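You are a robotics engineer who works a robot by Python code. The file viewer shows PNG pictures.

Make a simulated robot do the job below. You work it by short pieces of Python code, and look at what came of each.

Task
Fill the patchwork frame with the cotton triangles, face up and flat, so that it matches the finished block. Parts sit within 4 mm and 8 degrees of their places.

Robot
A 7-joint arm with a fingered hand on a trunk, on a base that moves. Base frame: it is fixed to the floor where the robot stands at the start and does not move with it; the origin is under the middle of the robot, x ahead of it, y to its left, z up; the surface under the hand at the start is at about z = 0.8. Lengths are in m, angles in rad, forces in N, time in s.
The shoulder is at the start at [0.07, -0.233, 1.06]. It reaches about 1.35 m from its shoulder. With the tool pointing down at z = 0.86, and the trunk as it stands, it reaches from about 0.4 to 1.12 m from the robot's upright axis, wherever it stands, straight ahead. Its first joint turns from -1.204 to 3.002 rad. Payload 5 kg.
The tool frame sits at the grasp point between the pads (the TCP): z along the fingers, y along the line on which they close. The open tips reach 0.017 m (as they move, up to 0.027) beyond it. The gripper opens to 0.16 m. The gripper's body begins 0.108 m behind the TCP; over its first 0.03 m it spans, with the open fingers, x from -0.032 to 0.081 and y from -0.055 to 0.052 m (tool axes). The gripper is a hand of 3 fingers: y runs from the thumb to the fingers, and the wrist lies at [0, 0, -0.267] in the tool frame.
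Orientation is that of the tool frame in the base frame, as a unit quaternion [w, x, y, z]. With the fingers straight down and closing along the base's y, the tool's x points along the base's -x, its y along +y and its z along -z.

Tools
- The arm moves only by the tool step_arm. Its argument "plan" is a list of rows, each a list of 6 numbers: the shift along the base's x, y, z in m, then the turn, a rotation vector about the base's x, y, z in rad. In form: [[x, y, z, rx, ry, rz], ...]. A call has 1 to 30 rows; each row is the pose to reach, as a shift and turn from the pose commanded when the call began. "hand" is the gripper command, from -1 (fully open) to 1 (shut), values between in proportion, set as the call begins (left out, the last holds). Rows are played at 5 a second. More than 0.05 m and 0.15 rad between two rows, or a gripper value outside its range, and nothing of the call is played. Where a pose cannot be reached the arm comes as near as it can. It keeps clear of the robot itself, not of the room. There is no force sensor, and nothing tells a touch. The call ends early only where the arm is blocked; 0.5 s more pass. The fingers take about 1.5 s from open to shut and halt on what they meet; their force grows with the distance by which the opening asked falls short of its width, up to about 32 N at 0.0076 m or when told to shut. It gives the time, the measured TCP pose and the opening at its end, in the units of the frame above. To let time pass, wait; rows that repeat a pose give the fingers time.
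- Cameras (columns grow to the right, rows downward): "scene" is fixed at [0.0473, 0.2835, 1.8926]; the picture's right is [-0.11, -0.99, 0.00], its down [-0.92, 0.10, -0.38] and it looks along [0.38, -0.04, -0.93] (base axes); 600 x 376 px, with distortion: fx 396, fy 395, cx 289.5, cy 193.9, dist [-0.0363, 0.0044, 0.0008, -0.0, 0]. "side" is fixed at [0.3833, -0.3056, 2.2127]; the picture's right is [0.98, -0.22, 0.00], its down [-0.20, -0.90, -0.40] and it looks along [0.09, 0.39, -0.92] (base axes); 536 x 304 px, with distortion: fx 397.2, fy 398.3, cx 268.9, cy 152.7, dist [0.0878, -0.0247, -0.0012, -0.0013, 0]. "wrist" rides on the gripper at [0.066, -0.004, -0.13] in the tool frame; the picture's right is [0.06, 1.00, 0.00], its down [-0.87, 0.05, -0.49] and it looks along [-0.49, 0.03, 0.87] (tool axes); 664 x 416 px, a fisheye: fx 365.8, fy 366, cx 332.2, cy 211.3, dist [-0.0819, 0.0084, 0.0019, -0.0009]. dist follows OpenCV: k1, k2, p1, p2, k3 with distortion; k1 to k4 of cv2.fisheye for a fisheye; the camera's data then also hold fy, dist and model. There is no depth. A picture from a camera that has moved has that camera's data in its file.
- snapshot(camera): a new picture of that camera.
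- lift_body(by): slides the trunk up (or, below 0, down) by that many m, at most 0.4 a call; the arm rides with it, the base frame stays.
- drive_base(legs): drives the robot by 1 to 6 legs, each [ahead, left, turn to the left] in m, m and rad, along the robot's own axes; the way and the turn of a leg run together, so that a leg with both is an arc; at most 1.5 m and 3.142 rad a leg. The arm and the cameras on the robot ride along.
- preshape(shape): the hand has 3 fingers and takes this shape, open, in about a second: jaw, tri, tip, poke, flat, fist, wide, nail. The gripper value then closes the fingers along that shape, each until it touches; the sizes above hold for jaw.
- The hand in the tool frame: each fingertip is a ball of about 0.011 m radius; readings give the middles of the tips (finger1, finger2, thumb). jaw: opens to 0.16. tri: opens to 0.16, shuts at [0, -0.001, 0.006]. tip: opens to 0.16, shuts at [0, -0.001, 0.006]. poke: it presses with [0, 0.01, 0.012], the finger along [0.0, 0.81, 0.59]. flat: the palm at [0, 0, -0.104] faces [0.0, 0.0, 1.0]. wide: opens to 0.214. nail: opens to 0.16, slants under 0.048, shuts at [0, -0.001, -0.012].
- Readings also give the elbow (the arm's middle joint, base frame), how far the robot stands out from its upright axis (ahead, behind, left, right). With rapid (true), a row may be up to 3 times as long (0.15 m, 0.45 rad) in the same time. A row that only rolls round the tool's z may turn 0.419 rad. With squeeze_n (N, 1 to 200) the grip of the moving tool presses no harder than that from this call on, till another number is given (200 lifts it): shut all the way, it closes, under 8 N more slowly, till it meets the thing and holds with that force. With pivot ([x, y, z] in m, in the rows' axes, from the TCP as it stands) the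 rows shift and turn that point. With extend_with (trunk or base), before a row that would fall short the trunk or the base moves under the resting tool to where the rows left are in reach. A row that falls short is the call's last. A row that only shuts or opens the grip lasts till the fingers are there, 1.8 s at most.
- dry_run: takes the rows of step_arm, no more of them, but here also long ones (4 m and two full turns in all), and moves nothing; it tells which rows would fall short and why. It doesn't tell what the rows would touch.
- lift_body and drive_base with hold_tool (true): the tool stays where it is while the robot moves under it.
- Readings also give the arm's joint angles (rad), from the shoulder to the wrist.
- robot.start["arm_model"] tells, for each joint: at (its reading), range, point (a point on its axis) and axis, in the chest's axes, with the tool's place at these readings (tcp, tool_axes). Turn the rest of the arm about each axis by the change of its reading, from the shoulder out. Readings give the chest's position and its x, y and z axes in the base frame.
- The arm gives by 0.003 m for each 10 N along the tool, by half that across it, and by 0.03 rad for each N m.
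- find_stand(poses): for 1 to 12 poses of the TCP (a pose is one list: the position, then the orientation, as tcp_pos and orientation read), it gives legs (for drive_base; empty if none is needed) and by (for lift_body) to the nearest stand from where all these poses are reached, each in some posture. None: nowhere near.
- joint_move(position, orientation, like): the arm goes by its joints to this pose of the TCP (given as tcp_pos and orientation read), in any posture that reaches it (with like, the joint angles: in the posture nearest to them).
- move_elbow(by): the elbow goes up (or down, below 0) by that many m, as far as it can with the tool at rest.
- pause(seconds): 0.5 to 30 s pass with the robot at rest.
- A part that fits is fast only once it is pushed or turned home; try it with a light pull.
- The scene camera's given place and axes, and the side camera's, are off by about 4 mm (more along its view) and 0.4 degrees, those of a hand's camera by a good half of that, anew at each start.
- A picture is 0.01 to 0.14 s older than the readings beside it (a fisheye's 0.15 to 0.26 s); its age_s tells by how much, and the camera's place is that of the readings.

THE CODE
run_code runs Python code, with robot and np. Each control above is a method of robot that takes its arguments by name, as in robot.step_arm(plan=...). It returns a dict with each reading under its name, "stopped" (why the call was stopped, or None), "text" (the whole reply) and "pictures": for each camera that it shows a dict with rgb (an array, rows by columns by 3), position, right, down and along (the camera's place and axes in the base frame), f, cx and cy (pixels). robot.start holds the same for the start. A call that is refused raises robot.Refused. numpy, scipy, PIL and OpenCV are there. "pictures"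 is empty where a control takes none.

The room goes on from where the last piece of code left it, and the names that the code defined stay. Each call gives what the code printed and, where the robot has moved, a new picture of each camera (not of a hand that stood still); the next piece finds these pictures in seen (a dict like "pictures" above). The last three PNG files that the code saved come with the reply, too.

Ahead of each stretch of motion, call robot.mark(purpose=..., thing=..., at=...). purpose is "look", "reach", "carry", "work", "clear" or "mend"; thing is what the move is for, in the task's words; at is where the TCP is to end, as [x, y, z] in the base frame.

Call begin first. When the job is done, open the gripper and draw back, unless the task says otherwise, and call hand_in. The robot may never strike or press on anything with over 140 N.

Request:
begin()

```text
The code runs in /workdir/runs/start0.
time_s: 0.0
tcp_pos: [0.5879, 0.1629, 1.1041]
orientation: [-0.001, 0.0, 1.0, 0.001]
opening: 0.1597
shape: jaw
fingertips: [[0.0148, 0.0903, 0.0064], [-0.0148, 0.09, 0.0069], [0.0002, -0.0917, 0.0049]]
joint angles: [2.342, 0.117, -1.653, 1.719, -1.461, 0.756, 1.613]
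elbow: [0.4764, -0.2611, 1.4493]
trunk travel left (down, up): [-0.45, 0.49]
robot x, y, heading: [-0.0006, 0.0002, -0.004]
stands out: [0.642, 0.28, 0.28, 0.33]
chest position: [0.0041, -0.0014, 1.0606]
chest axes: [[1.0, 0.0, -0.0039], [0.0, 1.0, 0.0014], [0.0039, -0.0014, 1.0]]
at 0 s; pictures: scene, wrist, side
```

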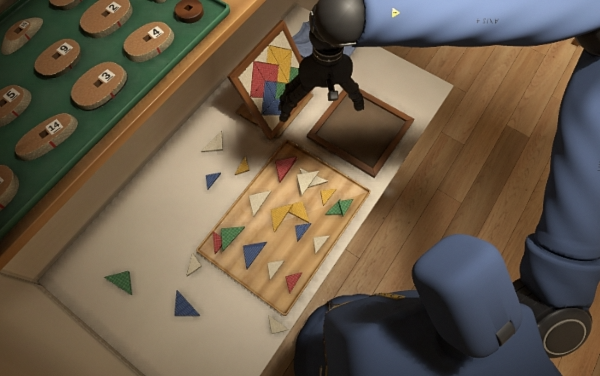

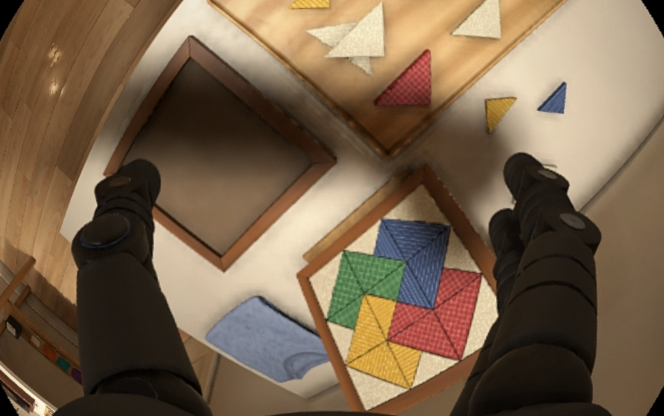

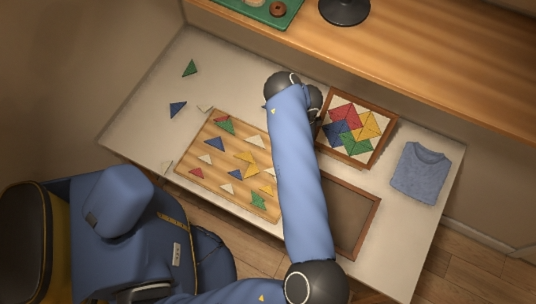

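```python
import cv2, os, json
from PIL import Image
print(os.getcwd())
print(robot.start.keys())
for k,v in robot.start['pictures'].items():
    print(k,{a:(b if a!='rgb' else b.shape) for a,b in v.items()})
P0=robot.start['pictures']
def save(img,name,s=1,interp=cv2.INTER_CUBIC):
    if s!=1: img=cv2.resize(img,None,fx=s,fy=s,interpolation=interp)
    Image.fromarray(img).save(name)
save(P0['scene']['rgb'],'a.png',3)
save(P0['wrist']['rgb'],'b.png',3)
save(P0['side']['rgb'],'c.png',3)
print(robot.start['arm_model'])
print([m for m in dir(robot) if not m.startswith('_')])
```

```text
/workdir/runs/start0
dict_keys(['stopped', 'text', 'time_s', 'tcp_pos', 'orientation', 'opening', 'shape', 'fingertips', 'joint angles', 'elbow', 'trunk travel left (down, up)', 'robot x, y, heading', 'stands out', 'chest position', 'chest axes', 'pictures', 'arm_model'])
scene {'position': array([0.0473, 0.2835, 1.8926]), 'right': array([-0.1056, -0.9944,  0.    ]), 'down': array([-0.92  ,  0.0977, -0.3796]), 'along': array([ 0.3775, -0.0401, -0.9251]), 'f': 396.0, 'cx': 289.5, 'cy': 193.9, 'fy': 395.0, 'dist': array([-0.0363,  0.0044,  0.0008, -0.    ,  0.    ]), 'model': 'radial', 'age_s': 0.05, 'rgb': (376, 600, 3)}
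wrist {'position': array([0.5201, 0.1589, 1.233 ]), 'right': array([-6.190e-02,  9.981e-01,  7.000e-04]), 'down': array([0.8697, 0.0536, 0.4907]), 'along': array([ 0.4897,  0.031 , -0.8714]), 'f': 365.8, 'cx': 332.2, 'cy': 211.3, 'fy': 366.0, 'dist': array([-0.0819,  0.0084,  0.0019, -0.0009]), 'model': 'fisheye', 'age_s': 0.221, 'rgb': (416, 664, 3)}
side {'position': array([ 0.3833, -0.3056,  2.2127]), 'right': array([ 0.9754, -0.2203,  0.    ]), 'down': array([-0.2024, -0.896 , -0.3953]), 'along': array([ 0.0871,  0.3855, -0.9186]), 'f': 397.2, 'cx': 268.9, 'cy': 152.7, 'fy': 398.3, 'dist': array([ 0.0878, -0.0247, -0.0012, -0.0013,  0.    ]), 'model': 'radial', 'age_s': 0.043, 'rgb': (304, 536, 3)}
{'at': [2.34258, 0.11764, -1.65352, 1.72002, -1.46049, 0.7566, 1.61286], 'range': [[-1.15192, 2.96706], [-0.40143, 2.56563], [-2.56563, 2.56563], [0.03491, 2.51327], [-1.46608, 1.46608], [-2.00713, 2.00713], [-3.00197, 3.00197]], 'point': [[0.0658, -0.1438, 0.001], [0.0658, -0.2317, 0.0011], [0.1853, -0.2513, 0.1183], [0.4693, -0.2598, 0.3926], [0.5111, 0.1639, 0.3838], [0.5762, 0.1665, 0.3157], [0.5765, 0.1664, 0.2607]], 'axis': [[0.0, -1.0, 0.0014], [0.7003, -0.001, -0.7139], [0.7089, -0.1164, 0.6956], [-0.691, 0.083, 0.7181], [0.7221, 0.032, 0.6911], [-0.0419, 0.9991, -0.0025], [0.0066, -0.0022, -1.0]], 'slides': [False, False, False, False, False, False, False], 'tcp': [0.5779, 0.1659, 0.049], 'tool_axes': [[-1.0, 0.0001, -0.0066], [0.0001, 1.0, -0.0022], [0.0066, -0.0022, -1.0]]}
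['Refused', 'start']
at 0 s; pictures: a.png, b.png, c.png
```

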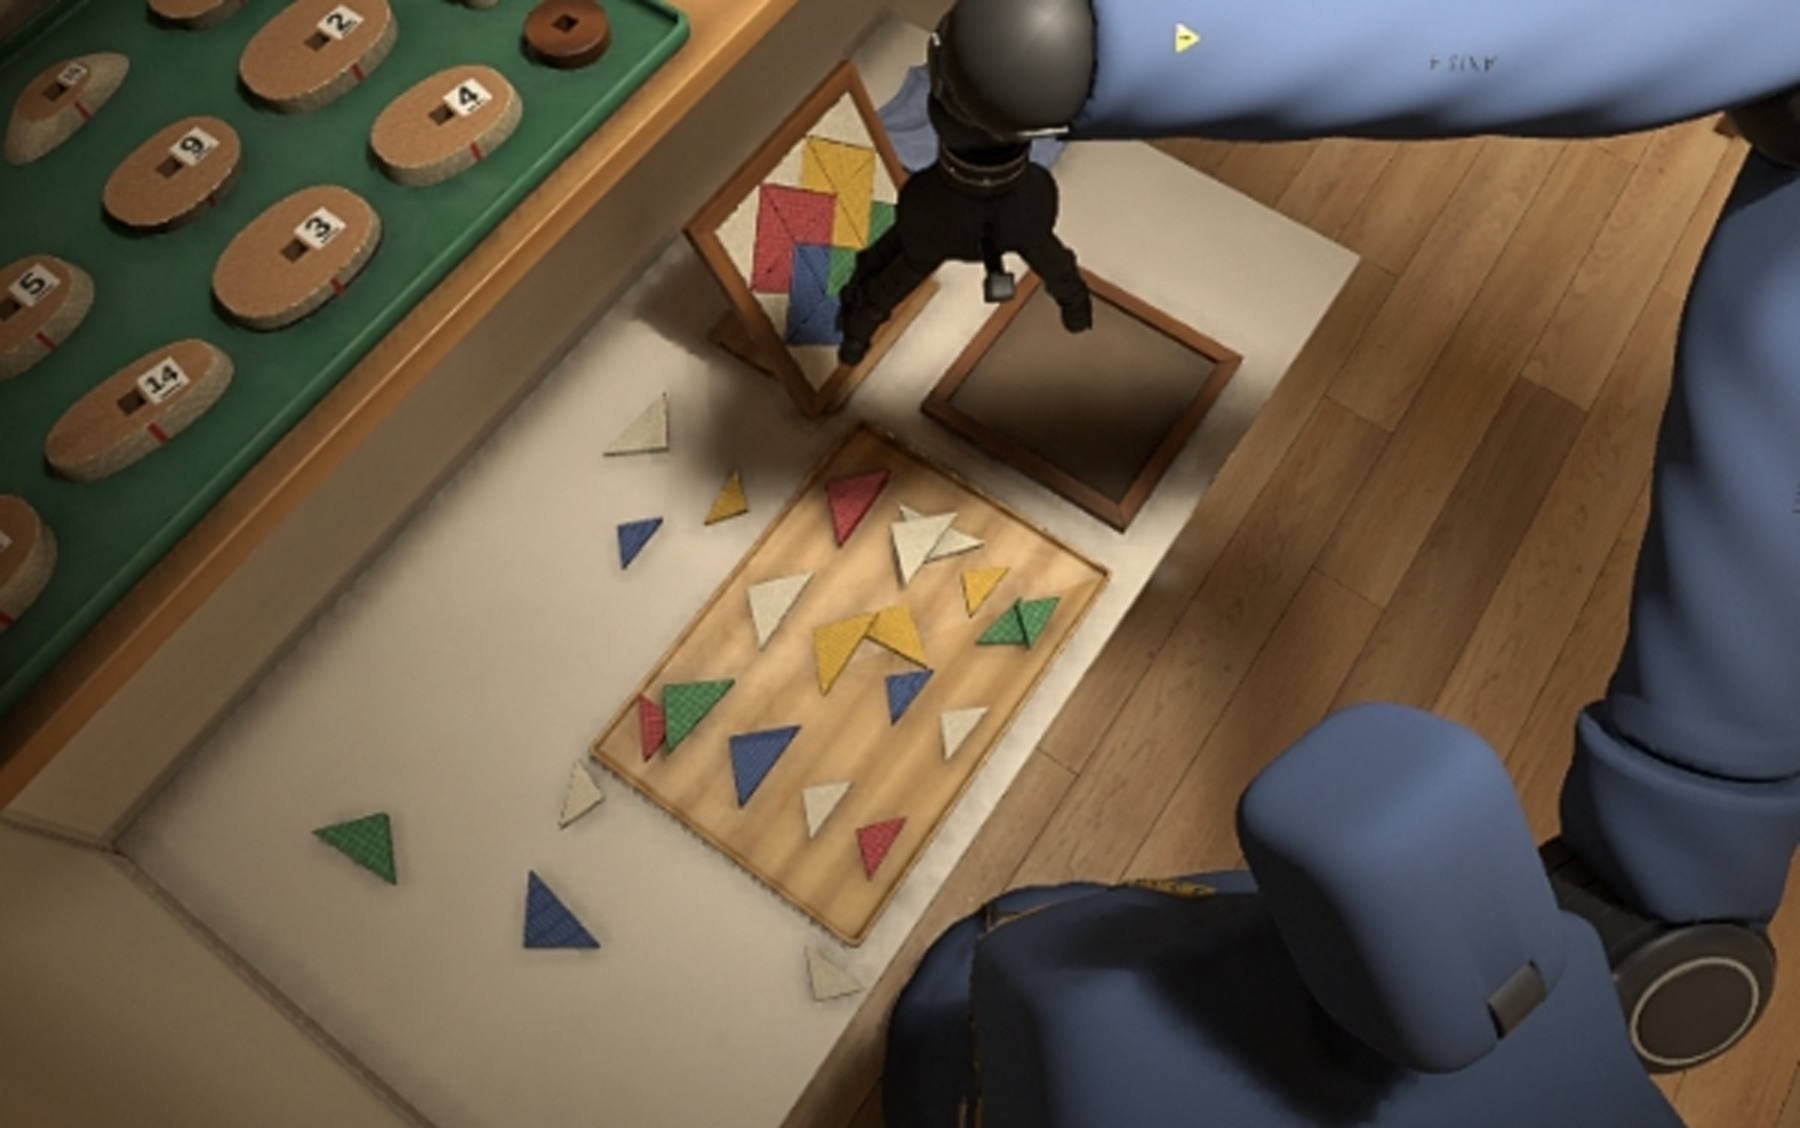

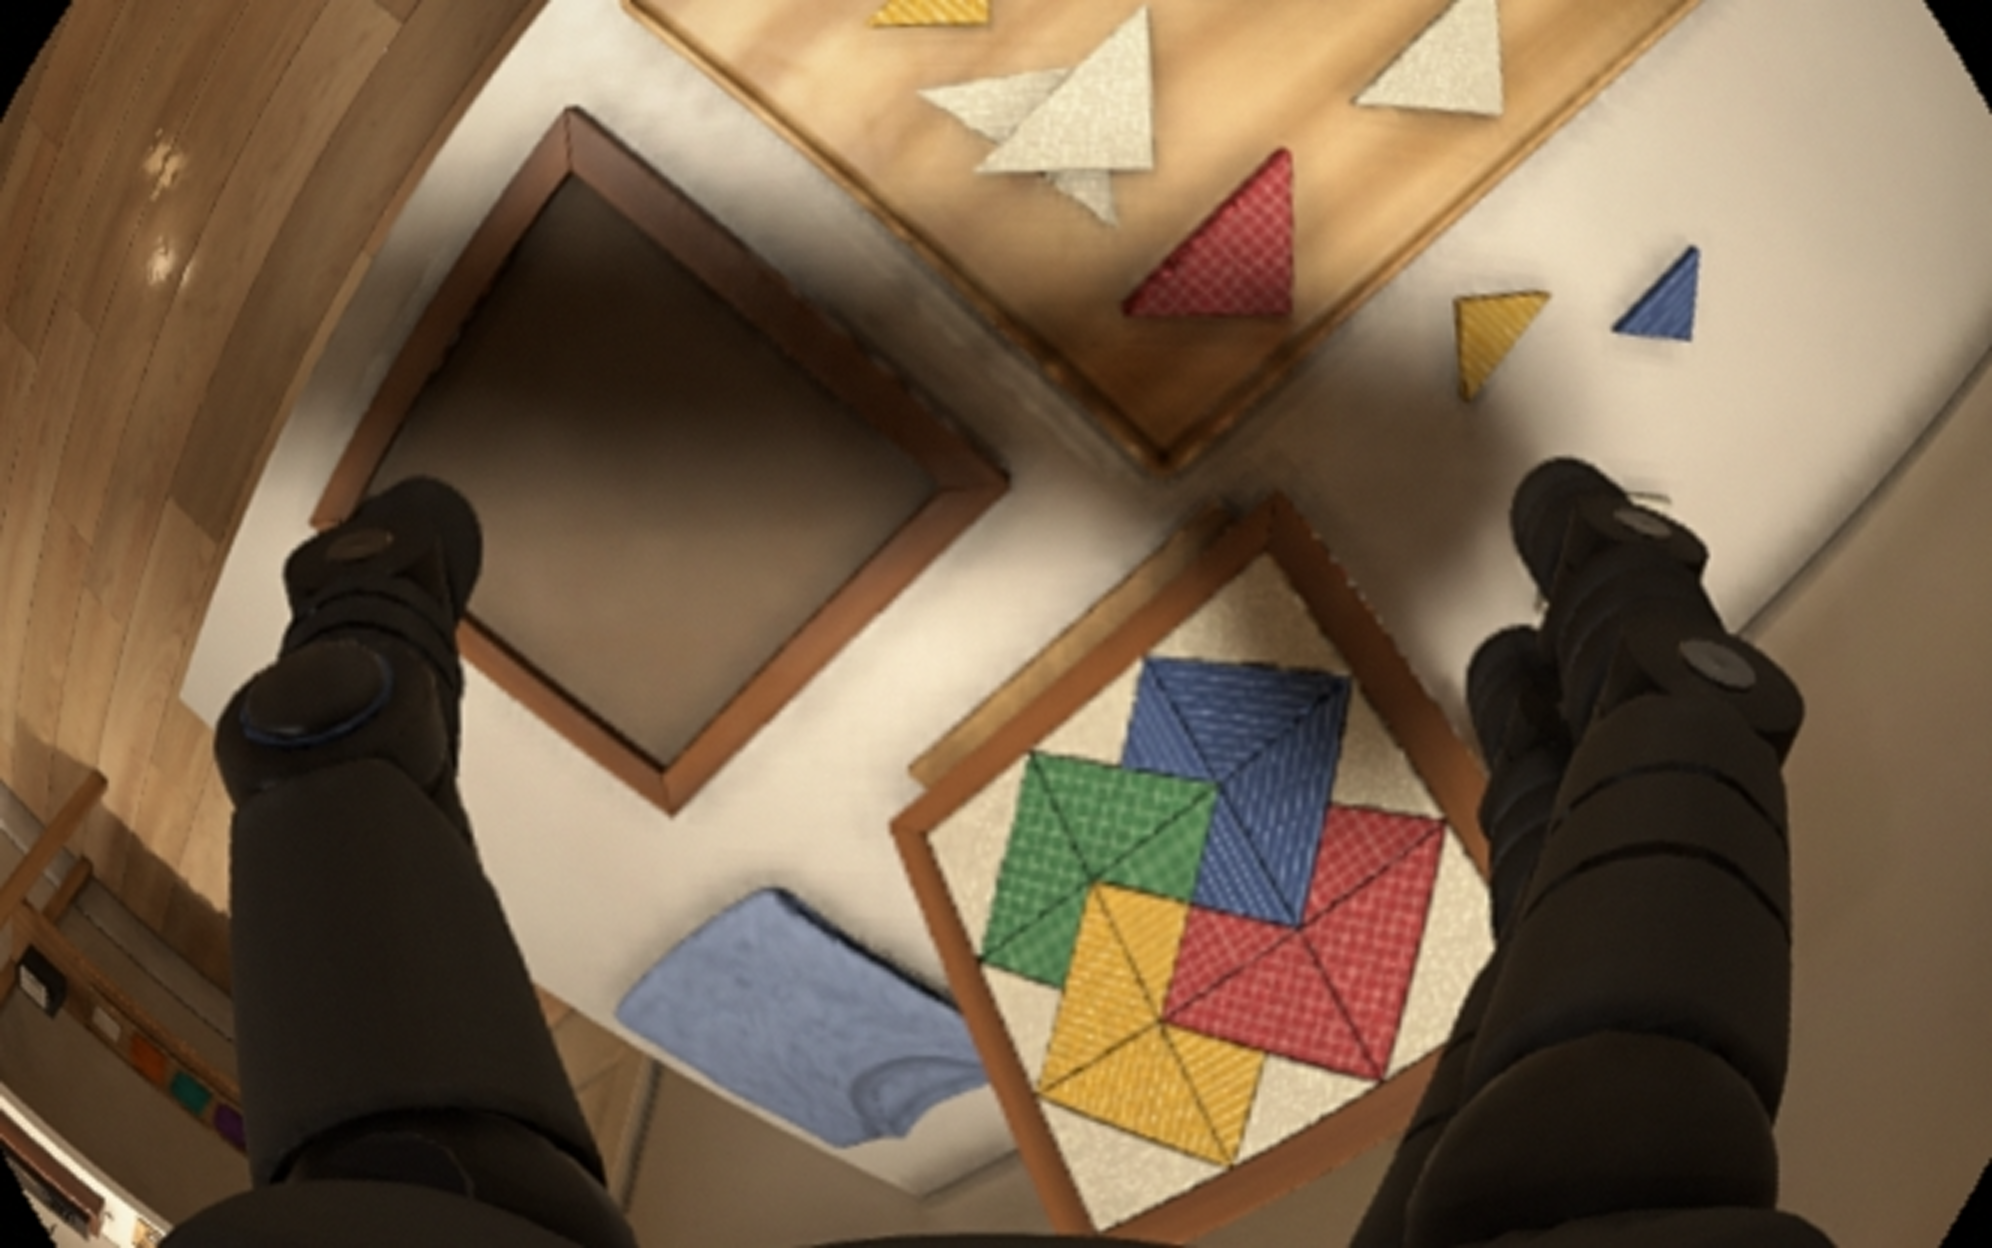

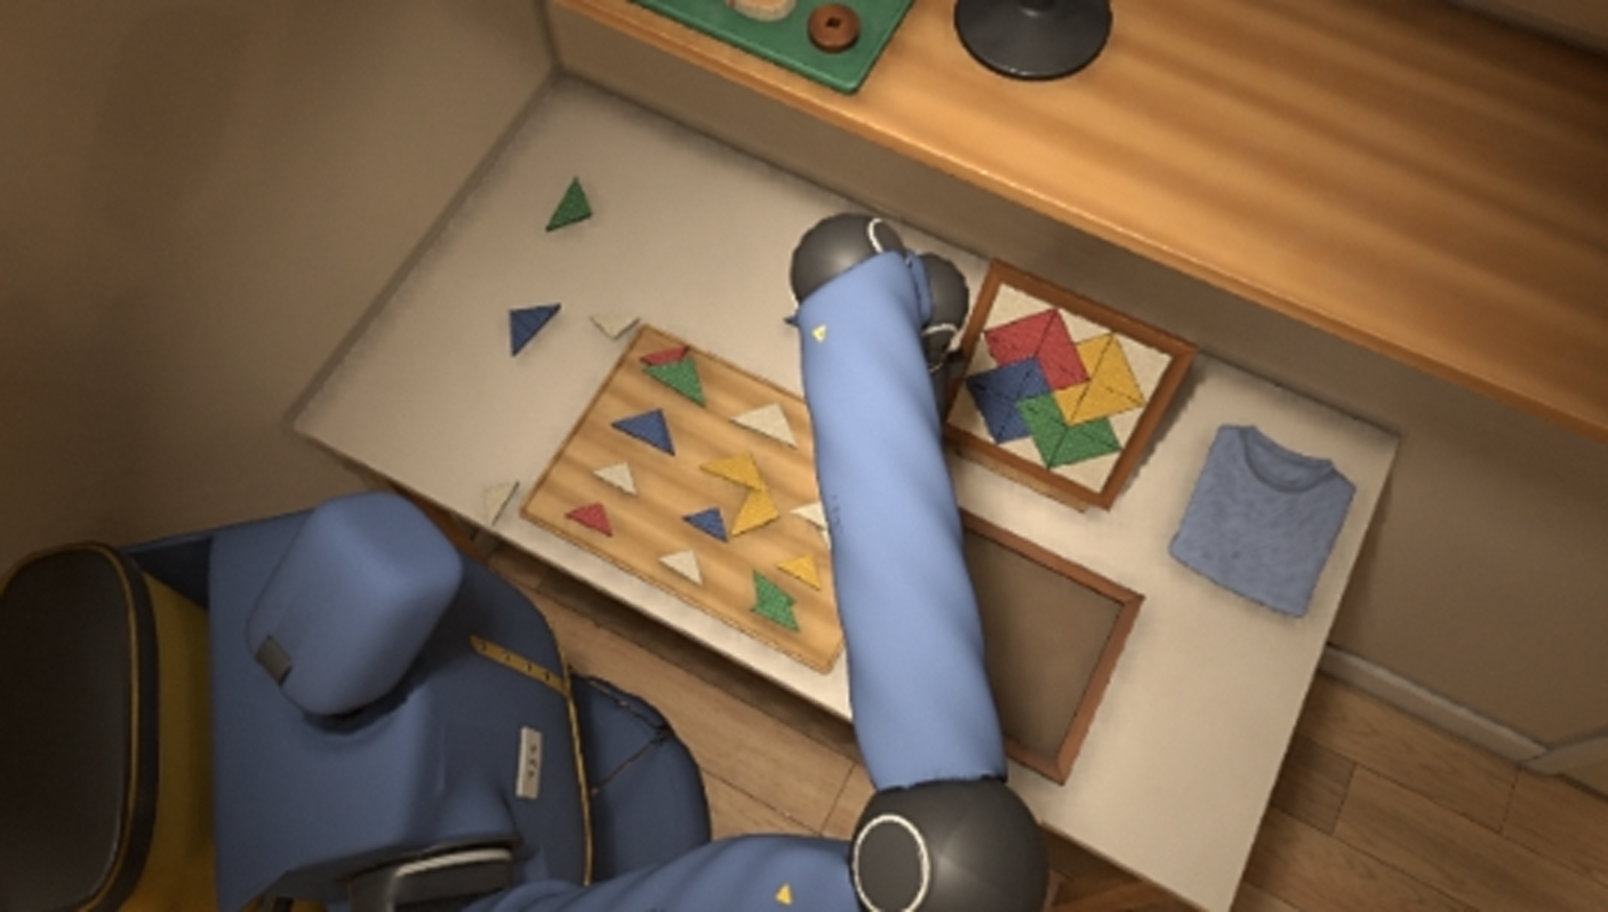

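```python
from scipy.spatial.transform import Rotation as Rot
from scipy.optimize import least_squares
def camR(c):
    R=np.array([c['right'],c['down'],c['along']],float)
    u,s,vt=np.linalg.svd(R); return u@vt
def proj(c,P):
    P=np.asarray(P,float); sh=P.shape[:-1]; P=P.reshape(-1,3)
    X=(P-np.asarray(c['position']))@camR(c).T
    d=c['dist']
    if c['model']=='fisheye':
        r=np.hypot(X[:,0],X[:,1])+1e-12; th=np.arctan2(r,X[:,2])
        td=th*(1+d[0]*th**2+d[1]*th**4+d[2]*th**6+d[3]*th**8)
        x=X[:,0]/r*td; y=X[:,1]/r*td
    else:
        a=X[:,0]/X[:,2]; b=X[:,1]/X[:,2]; r2=a*a+b*b
        k=1+d[0]*r2+d[1]*r2**2+d[4]*r2**3
        x=a*k+2*d[2]*a*b+d[3]*(r2+2*a*a); y=b*k+d[2]*(r2+2*b*b)+2*d[3]*a*b
    return np.stack([c['f']*x+c['cx'],c['fy']*y+c['cy']],-1).reshape(*sh,2)
def ray(c,uv):
    uv=np.asarray(uv,float); sh=uv.shape[:-1]; uv=uv.reshape(-1,2)
    x=(uv[:,0]-c['cx'])/c['f']; y=(uv[:,1]-c['cy'])/c['fy']; d=c['dist']
    if c['model']=='fisheye':
        td=np.hypot(x,y)+1e-12; th=td.copy()
        for i in range(20):
            f=th*(1+d[0]*th**2+d[1]*th**4+d[2]*th**6+d[3]*th**8)-td
            th-=f/(1+3*d[0]*th**2+5*d[1]*th**4+7*d[2]*th**6+9*d[3]*th**8)
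        D=np.stack([x/td*np.sin(th),y/td*np.sin(th),np.cos(th)],-1)
    else:
        a,b=x.copy(),y.copy()
        for i in range(30):
            r2=a*a+b*b;k=1+d[0]*r2+d[1]*r2**2+d[4]*r2**3
            a=(x-2*d[2]*a*b-d[3]*(r2+2*a*a))/k; b=(y-d[2]*(r2+2*b*b)-2*d[3]*a*b)/k
        D=np.stack([a,b,np.ones_like(a)],-1); D/=np.linalg.norm(D,axis=1)[:,None]
    return (D@camR(c)).reshape(*sh,3)
def back(c,uv,z):
    D=ray(c,uv); p=np.asarray(c['position']); t=(z-p[2])/D[...,2]
    return p+D*t[...,None]
def triang(obs):
    A=np.zeros((3,3));b=np.zeros(3)
    for c,uv in obs:
        d=ray(c,uv); M=np.eye(3)-np.outer(d,d); A+=M;b+=M@np.asarray(c['position'])
    p=np.linalg.solve(A,b)
    return p,[np.round(proj(c,p)-uv,2) for c,uv in obs]
S,W,D=P0['scene'],P0['wrist'],P0['side']
f=lambda x,y:np.array([(x+.5)/3-.5,(y+.5)/3-.5])
print('frame corner',triang([(S,f(1242,357)),(W,f(312,522)),(D,f(1062,783))]))
print('frame corner',triang([(S,f(1123,531)),(W,f(571,105))]))
print('frame corner',triang([(S,f(921,408)),(W,f(1008,482))]))
print('frame corner',triang([(W,f(671,816)),(D,f(1143,597))]))
print('green',triang([(S,f(313,832)),(D,f(577,177))]))
print('blue',triang([(S,f(524,947)),(D,f(509,309))]))
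print('tray',triang([(S,f(856,946)),(D,f(520,515))]))
print('tray',triang([(S,f(1110,573)),(D,f(829,673)),(W,f(622,5))]))
print('tray',triang([(S,f(590,752)),(D,f(643,323))]))
print('yellow',triang([(S,f(747,510)),(W,f(1455,298))]))
print('blue',triang([(S,f(617,526)),(W,f(1692,340))]))
print('red',triang([(S,f(825,484)),(W,f(1293,316))]))
print('model TL',triang([(S,f(684,232)),(D,f(992,259))]))
print('model TR',triang([(S,f(846,59)),(D,f(1196,350))]))
print('model BL',triang([(S,f(812,415)),(W,f(1278,492))]))
print('model BR',triang([(W,f(891,824)),(D,f(1108,510))]))
print('shelf',triang([(S,f(567,22)),(D,f(834,22))]))
print('table corner',triang([(S,f(1360,258)),(D,f(1225,920)),(W,f(180,697))]))
print('table corner',triang([(S,f(115,850)),(D,f(560,72))]))
```

```text
frame corner (array([ 0.70921155, -0.1767334 ,  0.81411984]), [array([-3.49, -0.62]), array([-3.61, -1.89]), array([0.3 , 1.49])])
frame corner (array([ 0.52658108, -0.02522772,  0.78686821]), [array([-1.17,  0.61]), array([-2.9 ,  1.05])])
frame corner (array([0.67321823, 0.16847697, 0.83052664]), [array([-1.56, -1.06]), array([-3.64, -3.35])])
frame corner (array([0.8708912 , 0.0146675 , 0.81540477]), [array([0.15, 0.22]), array([-0.07,  0.09])])
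green (array([0.29424391, 0.76177499, 0.82768766]), [array([-0.35, -0.32]), array([-0.15,  0.26])])
blue (array([0.17496309, 0.5708887 , 0.83035806]), [array([-0.4 , -0.48]), array([-0.26,  0.31])])
tray (array([0.1481754 , 0.28575776, 0.81347402]), [array([-0.42, -0.57]), array([-0.37,  0.33])])
tray (array([0.47977886, 0.0048002 , 0.80634461]), [array([-2.56, -1.01]), array([0.09, 1.29]), array([-2.16, -2.41])])
tray (array([0.34302605, 0.51127371, 0.83024762]), [array([-0.63, -0.69]), array([-0.38,  0.53])])
yellow (array([0.58274757, 0.35265968, 0.81123237]), [array([-0.5 , -0.55]), array([-1. , -1.5])])
blue (array([0.57629981, 0.48272193, 0.81679573]), [array([-0.41, -0.62]), array([-0.65, -1.47])])
red (array([0.59559524, 0.27374298, 0.83105368]), [array([-1.21, -1.08]), array([-2.69, -3.28])])
model TL (array([0.75187662, 0.37777584, 1.04159582]), [array([-1.32, -1.42]), array([-0.68,  1.33])])
model TR (array([0.93642259, 0.21404767, 1.04518816]), [array([-0.86, -1.02]), array([-0.56,  1.  ])])
model BL (array([0.66644227, 0.27740533, 0.8437327 ]), [array([-0.32, -0.45]), array([-0.65, -1.28])])
model BR (array([0.86444955, 0.12910125, 0.81726042]), [array([0.67, 0.74]), array([-0.17,  0.36])])
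shelf (array([0.56116555, 0.38814525, 1.44420062]), [array([-1.69, -1.8 ]), array([-0.45,  1.45])])
table corner (array([ 0.84056379, -0.35040086,  0.79438475]), [array([-3.54, -1.1 ]), array([0.08, 1.98]), array([-2.53, -1.85])])
table corner (array([0.29712159, 0.94265805, 0.82889721]), [array([-1.13, -0.86]), array([-0.34,  0.8 ])])
at 0 s; pictures: none, as the robot has not moved
```

```python
def crop(c,x0,y0,x1,y1,s,name,gain=1.0):
    im=c['rgb'][y0:y1,x0:x1].astype(float)*gain
    save(np.clip(im,0,255).astype(np.uint8),name,s,cv2.INTER_LANCZOS4)
crop(S,180,120,380,340,7,'a.png',1.15)
crop(D,150,90,300,230,9,'b.png',1.15)
crop(W,280,0,580,150,6,'c.png',1.05)
```

```text
at 0 s; pictures: a.png, b.png, c.png
```

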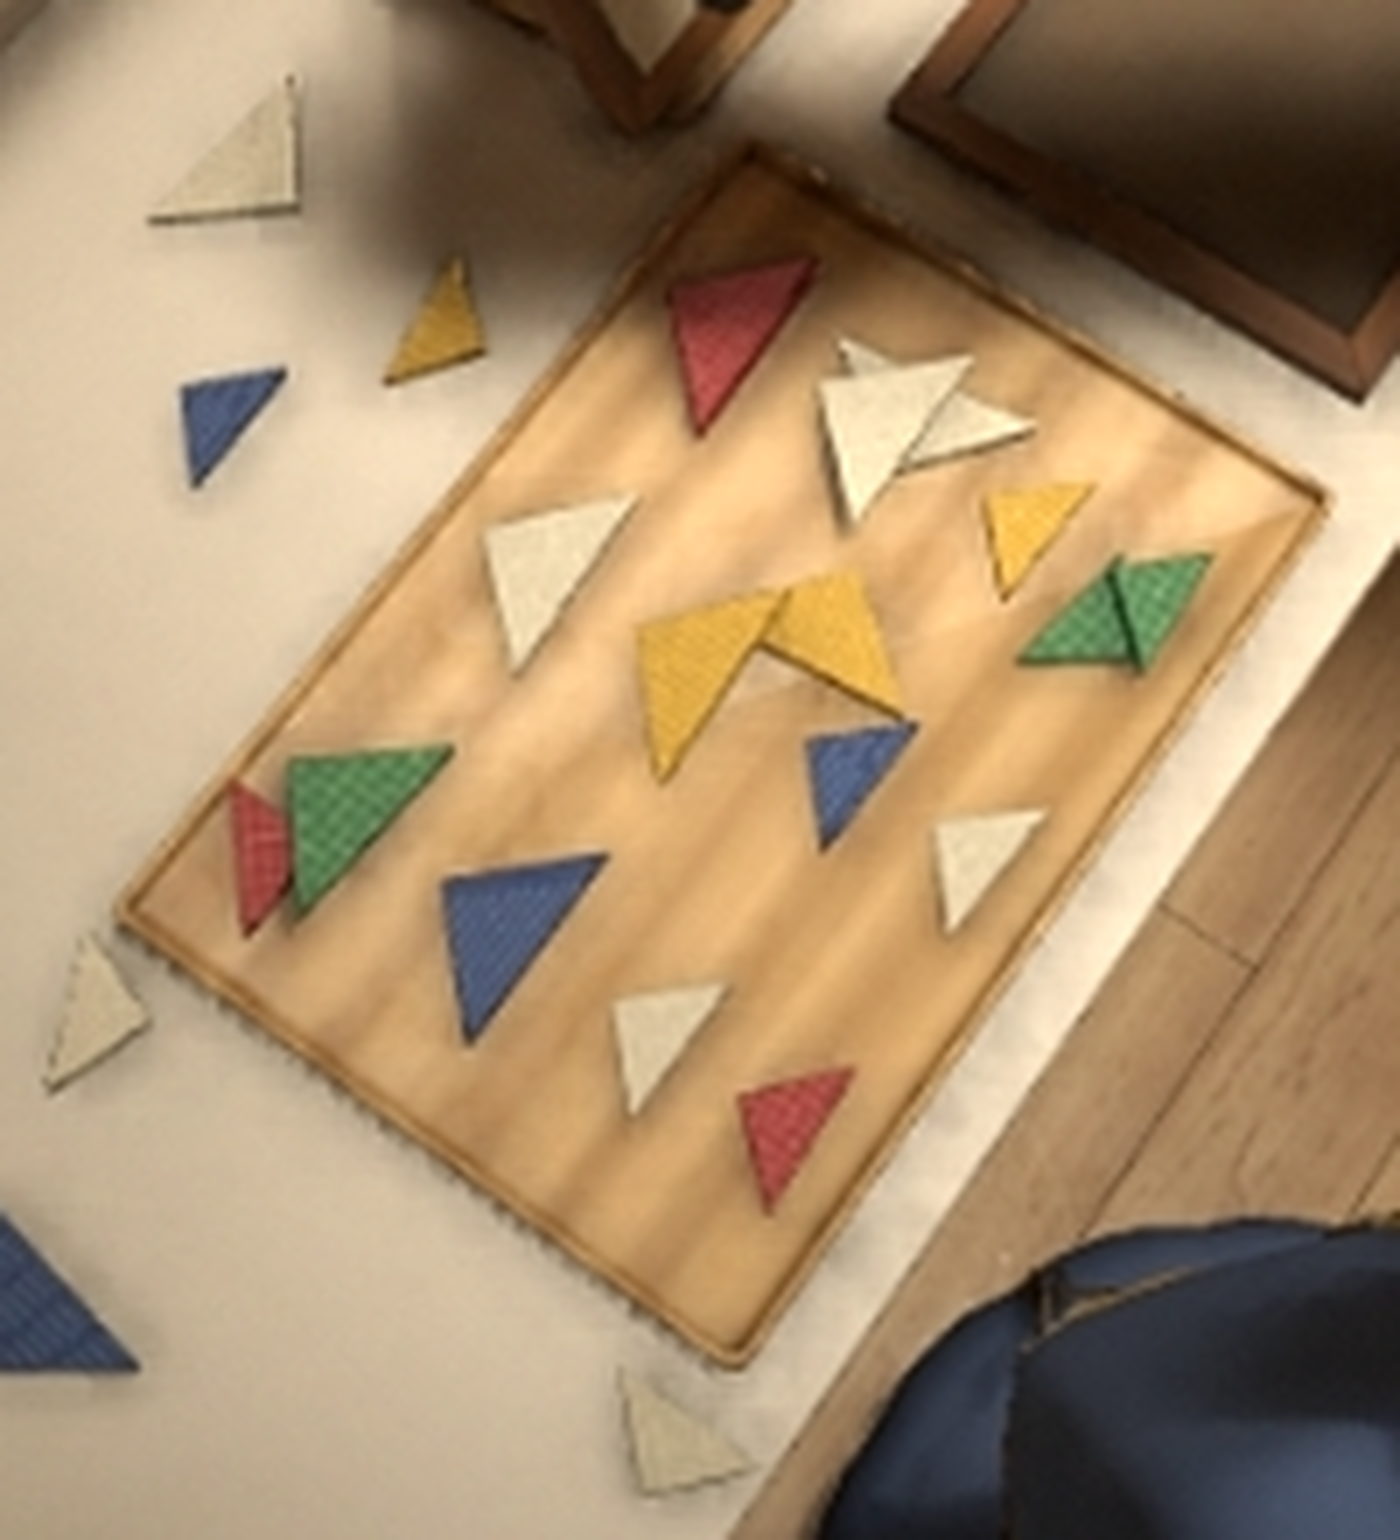

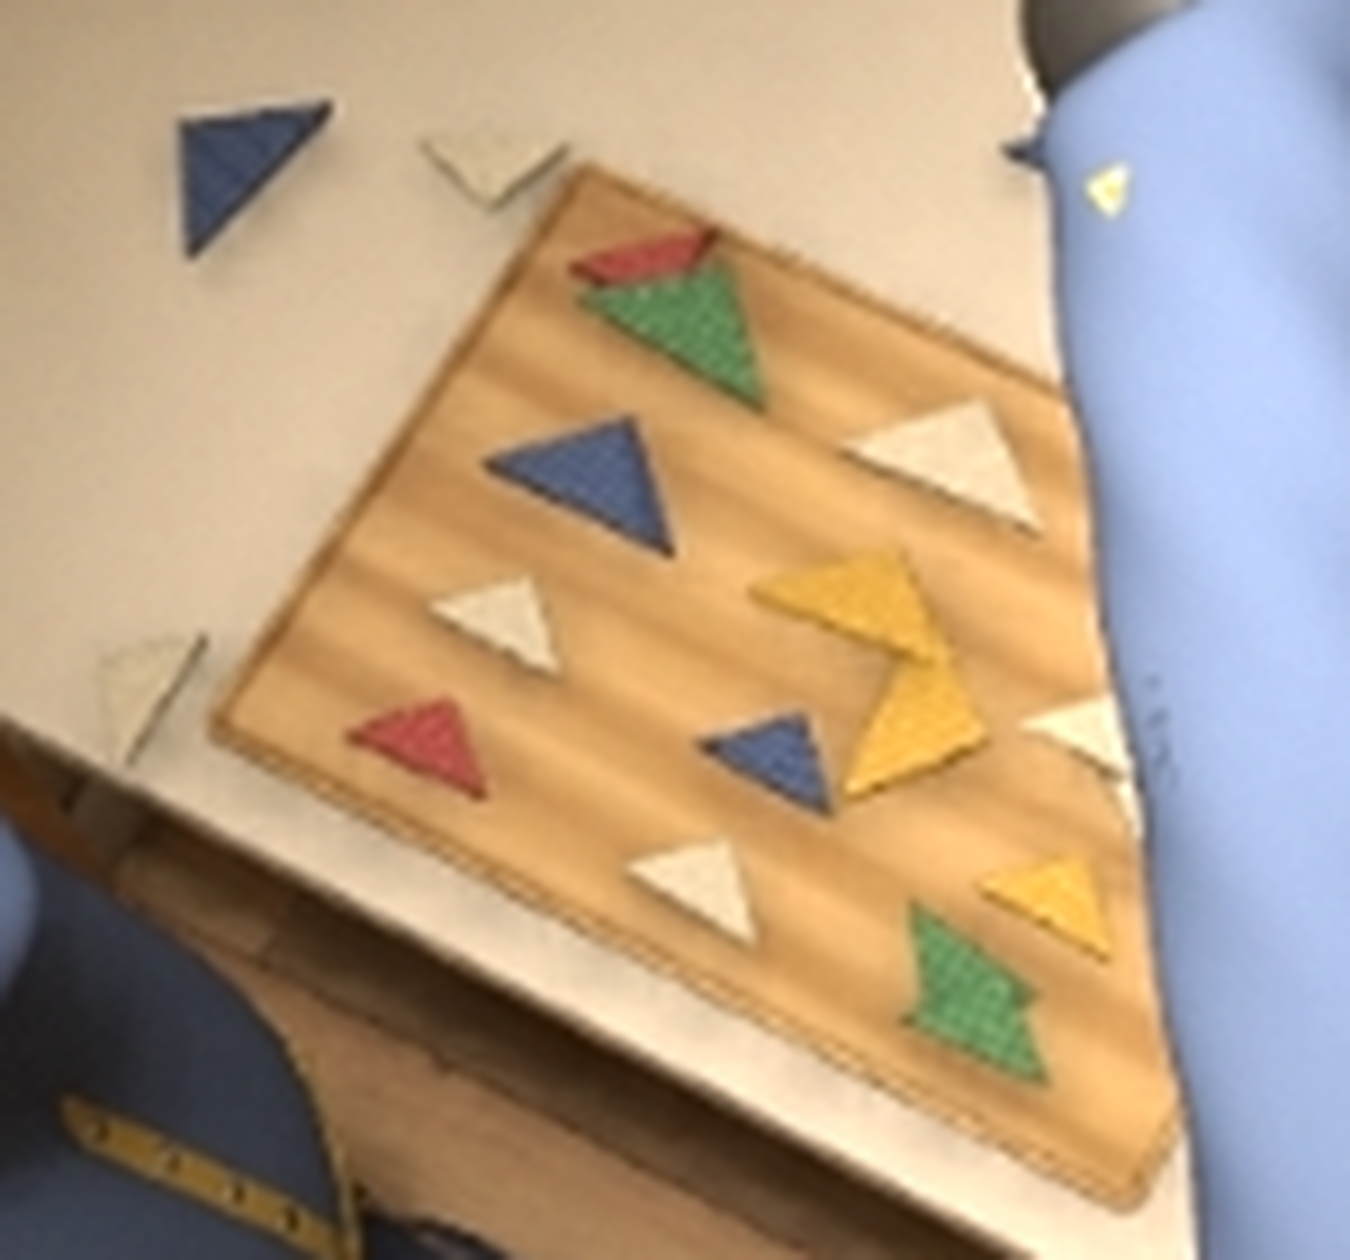

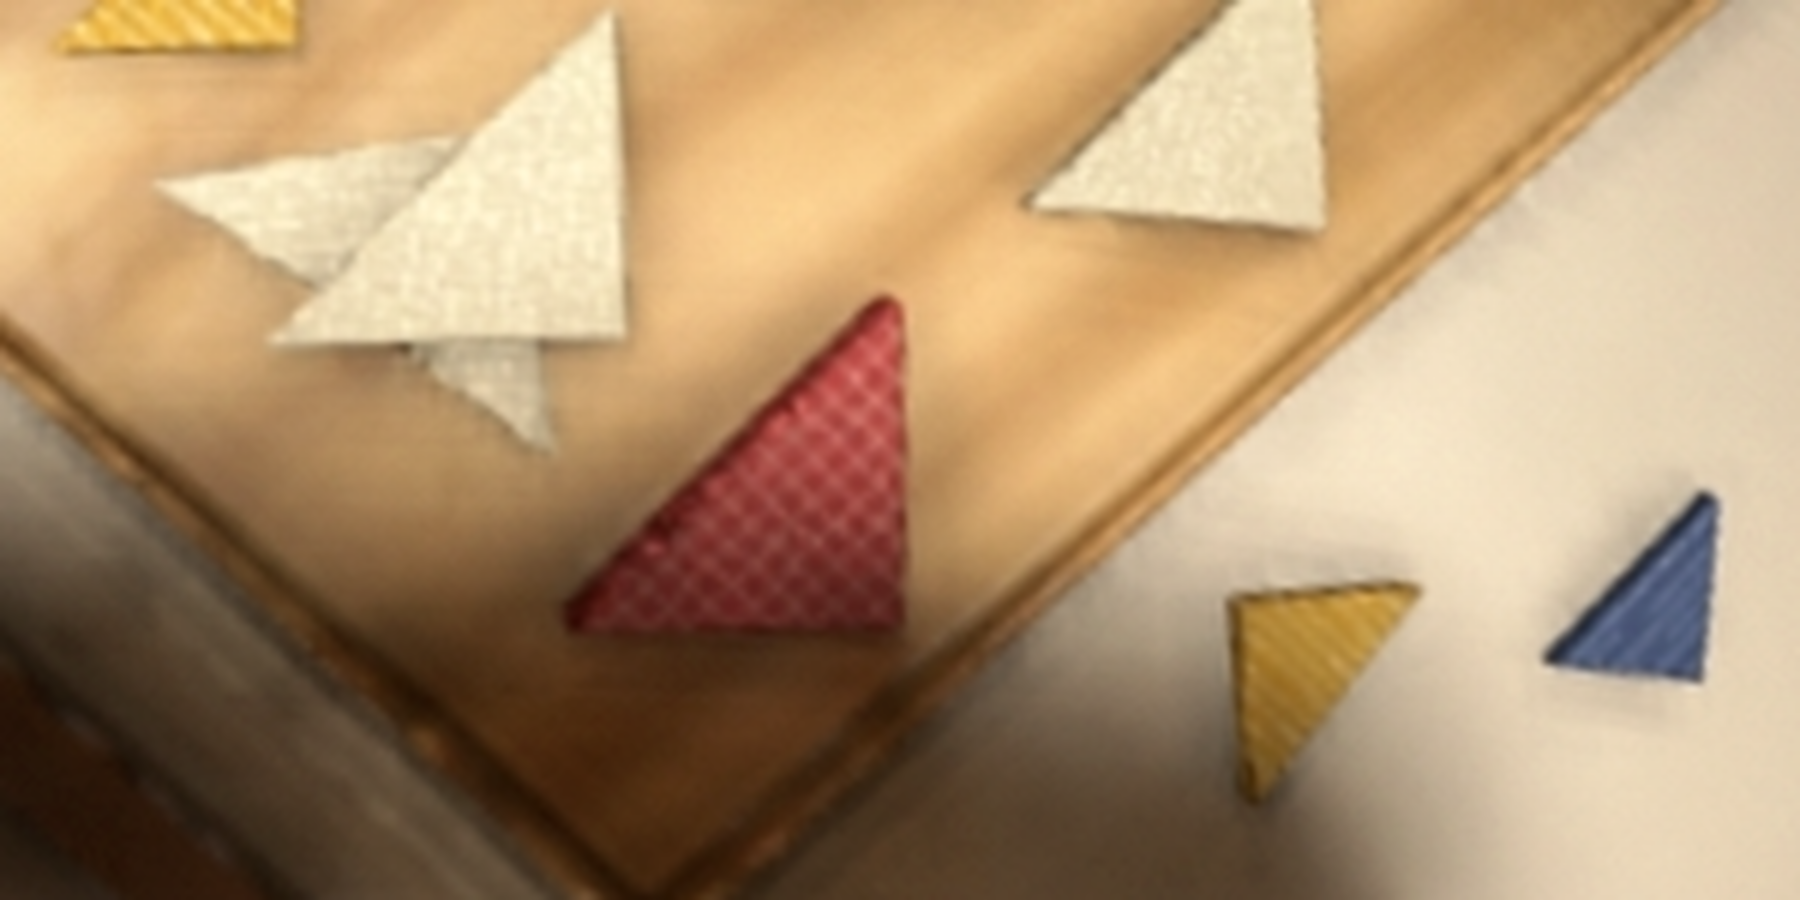

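```python
s7=lambda x,y:np.array([(x+.5)/7-.5+180,(y+.5)/7-.5+120])
d9=lambda x,y:np.array([(x+.5)/9-.5+150,(y+.5)/9-.5+90])
w6=lambda x,y:np.array([(x+.5)/6-.5+280,(y+.5)/6-.5])
# (level, obs)
pts=[
('T',{'S':s7(443,884),'D':d9(632,413)}),('T',{'S':s7(611,852),'D':d9(676,558)}),('T',{'S':s7(468,1049),'D':d9(482,463)}),
('T',{'S':s7(739,1098),'D':d9(450,694)}),('T',{'S':s7(857,1066),'D':d9(490,801)}),('T',{'S':s7(769,1217),'D':d9(345,737)}),
('T',{'S':s7(612,999),'D':d9(527,574)}),('T',{'S':s7(729,982),'D':d9(561,676)}),('T',{'S':s7(633,1118),'D':d9(426,606)}),
('T',{'S':s7(806,741),'D':d9(805,710)}),('T',{'S':s7(921,720),'D':d9(835,817)}),('T',{'S':s7(822,855),'D':d9(695,745)}),
('T',{'S':s7(933,822),'D':d9(726,837)}),('T',{'S':s7(1049,808),'D':d9(755,946)}),('T',{'S':s7(951,935),'D':d9(623,868)}),
('T',{'S':s7(983,494),'D':d9(1080,851),'W':w6(298,50)}),('T',{'S':s7(1097,482),'D':d9(1111,959),'W':w6(52,50)}),('T',{'S':s7(1003,600),'D':d9(975,886)}),
('T',{'S':s7(482,528),'D':d9(980,399),'W':w6(1326,230)}),('T',{'S':s7(641,490),'D':d9(1043,533),'W':w6(1028,206)}),('T',{'S':s7(516,675),'D':d9(838,448)}),
(None,{'S':s7(819,381),'W':w6(627,336)}),(None,{'S':s7(976,353),'W':w6(270,346)}),(None,{'S':s7(851,526),'W':w6(613,8),'D':d9(1020,724)}),
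('T',{'S':s7(1036,427),'W':w6(152,184)}),('T',{'S':s7(838,338),'W':w6(555,455)}),
(None,{'S':s7(669,288),'W':w6(905,630)}),
('B',{'S':s7(486,349),'W':w6(1232,602)}),('B',{'S':s7(384,383),'W':w6(1424,588)}),('B',{'S':s7(461,253),'W':w6(1254,806)}),
('B',{'S':s7(180,387),'W':w6(1703,682)}),('B',{'S':s7(289,367),'W':w6(1544,661)}),('B',{'S':s7(194,489),'W':w6(1714,492),'D':d9(1000,152)}),
('B',{'S':f(524,947),'D':d9(178,120)}),('B',{'S':f(600,946),'D':d9(190,261)}),('B',{'S':f(531,869),'D':d9(335,100)}),
('B',{'S':f(313,832),'D':f(577,177)}),('B',{'S':f(388,812),'D':f(592,213)}),('B',{'S':f(396,885),'D':f(545,231)}),
('B',{'S':s7(150,1020),'D':d9(489,208)}),('B',{'S':s7(47,1088),'D':d9(420,141)}),
('F',{'S':f(1242,357),'W':f(312,522),'D':f(1062,783)}),('F',{'S':f(1123,527),'W':f(571,110)}),('F',{'S':f(921,405),'W':f(1008,482)}),('F',{'W':f(671,816),'D':f(1143,596)}),
(None,{'S':f(684,232),'D':f(992,259)}),(None,{'S':f(846,59),'D':f(1196,350)}),(None,{'W':f(891,824),'D':f(1108,510)}),
(None,{'S':f(567,22),'D':f(834,22)}),
('B0',{'S':f(1360,258),'W':f(180,697)}),
]
def adj(c,p):
    c=dict(c); R=camR(c)@Rot.from_rotvec(p[3:]).as_matrix().T
    c['right'],c['down'],c['along']=R; c['position']=np.asarray(c['position'])+p[:3]; return c
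C0={'S':S,'D':D,'W':W}
X0=np.array([triang([(C0[k],v) for k,v in o.items()])[0] for l,o in pts])
def res(v,ret=False):
    cs={k:adj(C0[k],v[6*i:6*i+6]) for i,k in enumerate('SDW')}
    lv={'T':v[18],'B':v[19],'F':v[20],'B0':v[19]-0.002}
    X=v[21:].reshape(-1,3); r=[]
    for (l,o),x in zip(pts,X):
        for k,uv in o.items(): r+=list((proj(cs[k],x)-uv)/0.4)
        if l: r.append((x[2]-lv[l])/0.0005)
    for i,s in enumerate([1,1,.6]):
        r+=list(v[6*i:6*i+3]/(0.003*s))+list(v[6*i+3:6*i+6]/(0.005*s))
    if ret: return cs,lv,X
    return np.array(r)
v0=np.r_[np.zeros(18),.81,.805,.815,X0.ravel()]
o=least_squares(res,v0,loss='soft_l1')
cs,lv,X=res(o.x,True)
print(o.cost,np.round(o.x[:18].reshape(3,6),4),lv)
for (l,ob),x in zip(pts,X): print(l,np.round(x,4),[np.round(proj(cs[k],x)-uv,1).tolist() for k,uv in ob.items()])
def ortho(c,z,x0,x1,y0,y1,res=0.001,interp=cv2.INTER_CUBIC):
    xs=np.arange(x1,x0,-res); ys=np.arange(y1,y0,-res)
    G=np.stack(list(np.meshgrid(xs,ys,indexing='ij'))+[np.full((len(xs),len(ys)),z)],-1)
    uv=proj(c,G).astype(np.float32)
    return cv2.remap(c['rgb'],uv[...,0],uv[...,1],interp)
save(ortho(cs['S'],lv['T'],0,1.0,-.3,.9,.0007),'a.png')
save(ortho(cs['W'],lv['T'],0.4,1.0,-.3,.6,.0006),'b.png')
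```

```text
30.568536942480392 [[ 0.0026  0.0012 -0.0012  0.0023  0.0016  0.0133]
 [ 0.0003 -0.0018  0.0009 -0.0023 -0.001  -0.0005]
 [-0.0009  0.0001  0.0001 -0.0019  0.     -0.0011]] {'T': np.float64(0.8055828845880982), 'B': np.float64(0.7991010420951956), 'F': np.float64(0.8089542925850567), 'B0': np.float64(0.7971010420951956)}
T [0.3464 0.3919 0.8056] [[-0.2, -0.1], [-0.1, 0.4]]
T [0.3532 0.3228 0.8055] [[0.1, -0.0], [-0.1, -0.2]]
T [0.2789 0.3847 0.8055] [[0.0, -0.2], [-0.3, -0.0]]
T [0.2497 0.2808 0.8056] [[-0.1, -0.0], [-0.0, 0.2]]
T [0.2581 0.2326 0.8055] [[0.2, -0.2], [-0.3, -0.4]]
T [0.2034 0.2728 0.8055] [[0.1, -0.2], [-0.3, -0.1]]
T [0.2924 0.3274 0.8056] [[-0.1, 0.3], [0.6, 0.2]]
T [0.296  0.28   0.8055] [[0.1, -0.1], [-0.2, -0.1]]
T [0.2458 0.3226 0.8056] [[-0.1, -0.1], [-0.1, 0.2]]
T [0.3931 0.2406 0.8056] [[-0.2, -0.2], [-0.2, 0.3]]
T [0.3971 0.1923 0.8056] [[0.0, 0.0], [0.0, -0.0]]
T [0.3447 0.2378 0.8055] [[0.2, -0.2], [-0.4, -0.3]]
T [0.3528 0.1928 0.8056] [[-0.1, 0.3], [0.4, 0.1]]
T [0.3547 0.1448 0.8056] [[-0.0, 0.1], [0.1, 0.0]]
T [0.3068 0.1903 0.8055] [[0.1, -0.1], [-0.2, -0.1]]
T [0.4947 0.1539 0.8056] [[0.3, 0.1], [0.5, 0.3], [0.2, -0.0]]
T [0.4961 0.1067 0.8056] [[-0.4, 0.0], [0.3, 0.1], [-0.1, -0.1]]
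T [0.4469 0.1514 0.8055] [[0.2, -0.2], [-0.2, -0.3]]
T [0.4988 0.3676 0.8056] [[-0.1, 0.2], [0.6, -0.3], [-0.1, -0.1]]
T [0.5089 0.2995 0.8057] [[-0.1, 0.5], [-0.1, -0.2], [-0.1, 0.1]]
T [0.4318 0.3571 0.8056] [[-0.1, 0.1], [0.2, 0.1]]
None [0.5476 0.2188 0.8193] [[0.3, 0.1], [0.1, 0.0]]
None [0.5551 0.1521 0.8194] [[-0.3, -0.0], [-0.1, -0.0]]
None [0.4812 0.2118 0.8154] [[0.3, 0.1], [0.1, -0.0], [0.3, -0.1]]
T [0.5239 0.1276 0.8056] [[0.2, -0.0], [0.1, 0.0]]
T [0.5744 0.2086 0.8056] [[-0.1, -0.1], [-0.0, -0.0]]
None [0.6006 0.2805 0.8166] [[-0.3, -0.2], [-0.1, -0.1]]
B [0.5867 0.36   0.799 ] [[0.5, -0.1], [0.2, -0.0]]
B [0.5746 0.408  0.7992] [[-0.4, -0.1], [-0.1, -0.1]]
B [0.6324 0.3736 0.7992] [[-1.1, 0.7], [-0.3, 0.1]]
B [0.5805 0.4963 0.7992] [[-0.3, 0.1], [-0.2, -0.0]]
B [0.5853 0.4461 0.799 ] [[0.6, 0.1], [0.2, 0.1]]
B [0.5325 0.4897 0.799 ] [[0.1, -0.3], [0.1, -0.2], [0.2, -0.2]]
B [0.1741 0.5838 0.7991] [[-0.1, 0.1], [0.1, 0.2]]
B [0.1693 0.5154 0.799 ] [[0.2, -0.1], [-0.2, -0.5]]
B [0.2429 0.5785 0.7991] [[-0.2, -0.1], [-0.1, 0.4]]
B [0.2945 0.7801 0.7991] [[0.1, -0.1], [-0.3, -0.2]]
B [0.3067 0.7121 0.7991] [[-0.2, 0.0], [0.1, 0.5]]
B [0.2388 0.7002 0.7991] [[0.1, 0.0], [0.0, -0.3]]
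B [0.3028 0.5108 0.7991] [[0.0, 0.1], [0.1, -0.0]]
B [0.2789 0.5516 0.7991] [[0.1, 0.2], [0.3, -0.1]]
F [ 0.7137 -0.1757  0.8089] [[-0.0, 0.1], [-0.1, -0.0], [0.1, -0.3]]
F [ 0.5264 -0.013   0.809 ] [[-0.0, 0.1], [-0.0, 0.0]]
F [0.6849 0.173  0.809 ] [[0.3, 0.3], [0.1, 0.1]]
F [0.8752 0.0112 0.809 ] [[0.1, 0.1], [-0.1, 0.4]]
None [0.7638 0.3897 1.0193] [[-0.1, -0.1], [-0.1, 0.2]]
None [0.9534 0.2248 1.023 ] [[0.3, 0.3], [0.2, -0.7]]
None [0.8696 0.1265 0.8086] [[0.1, 0.1], [-0.1, 0.4]]
None [0.5667 0.3966 1.4344] [[-0.1, -0.1], [-0.0, 0.1]]
B0 [ 0.8411 -0.3432  0.7971] [[-0.2, -0.4], [-0.1, -0.2]]
at 0 s; pictures: a.png, b.png
```

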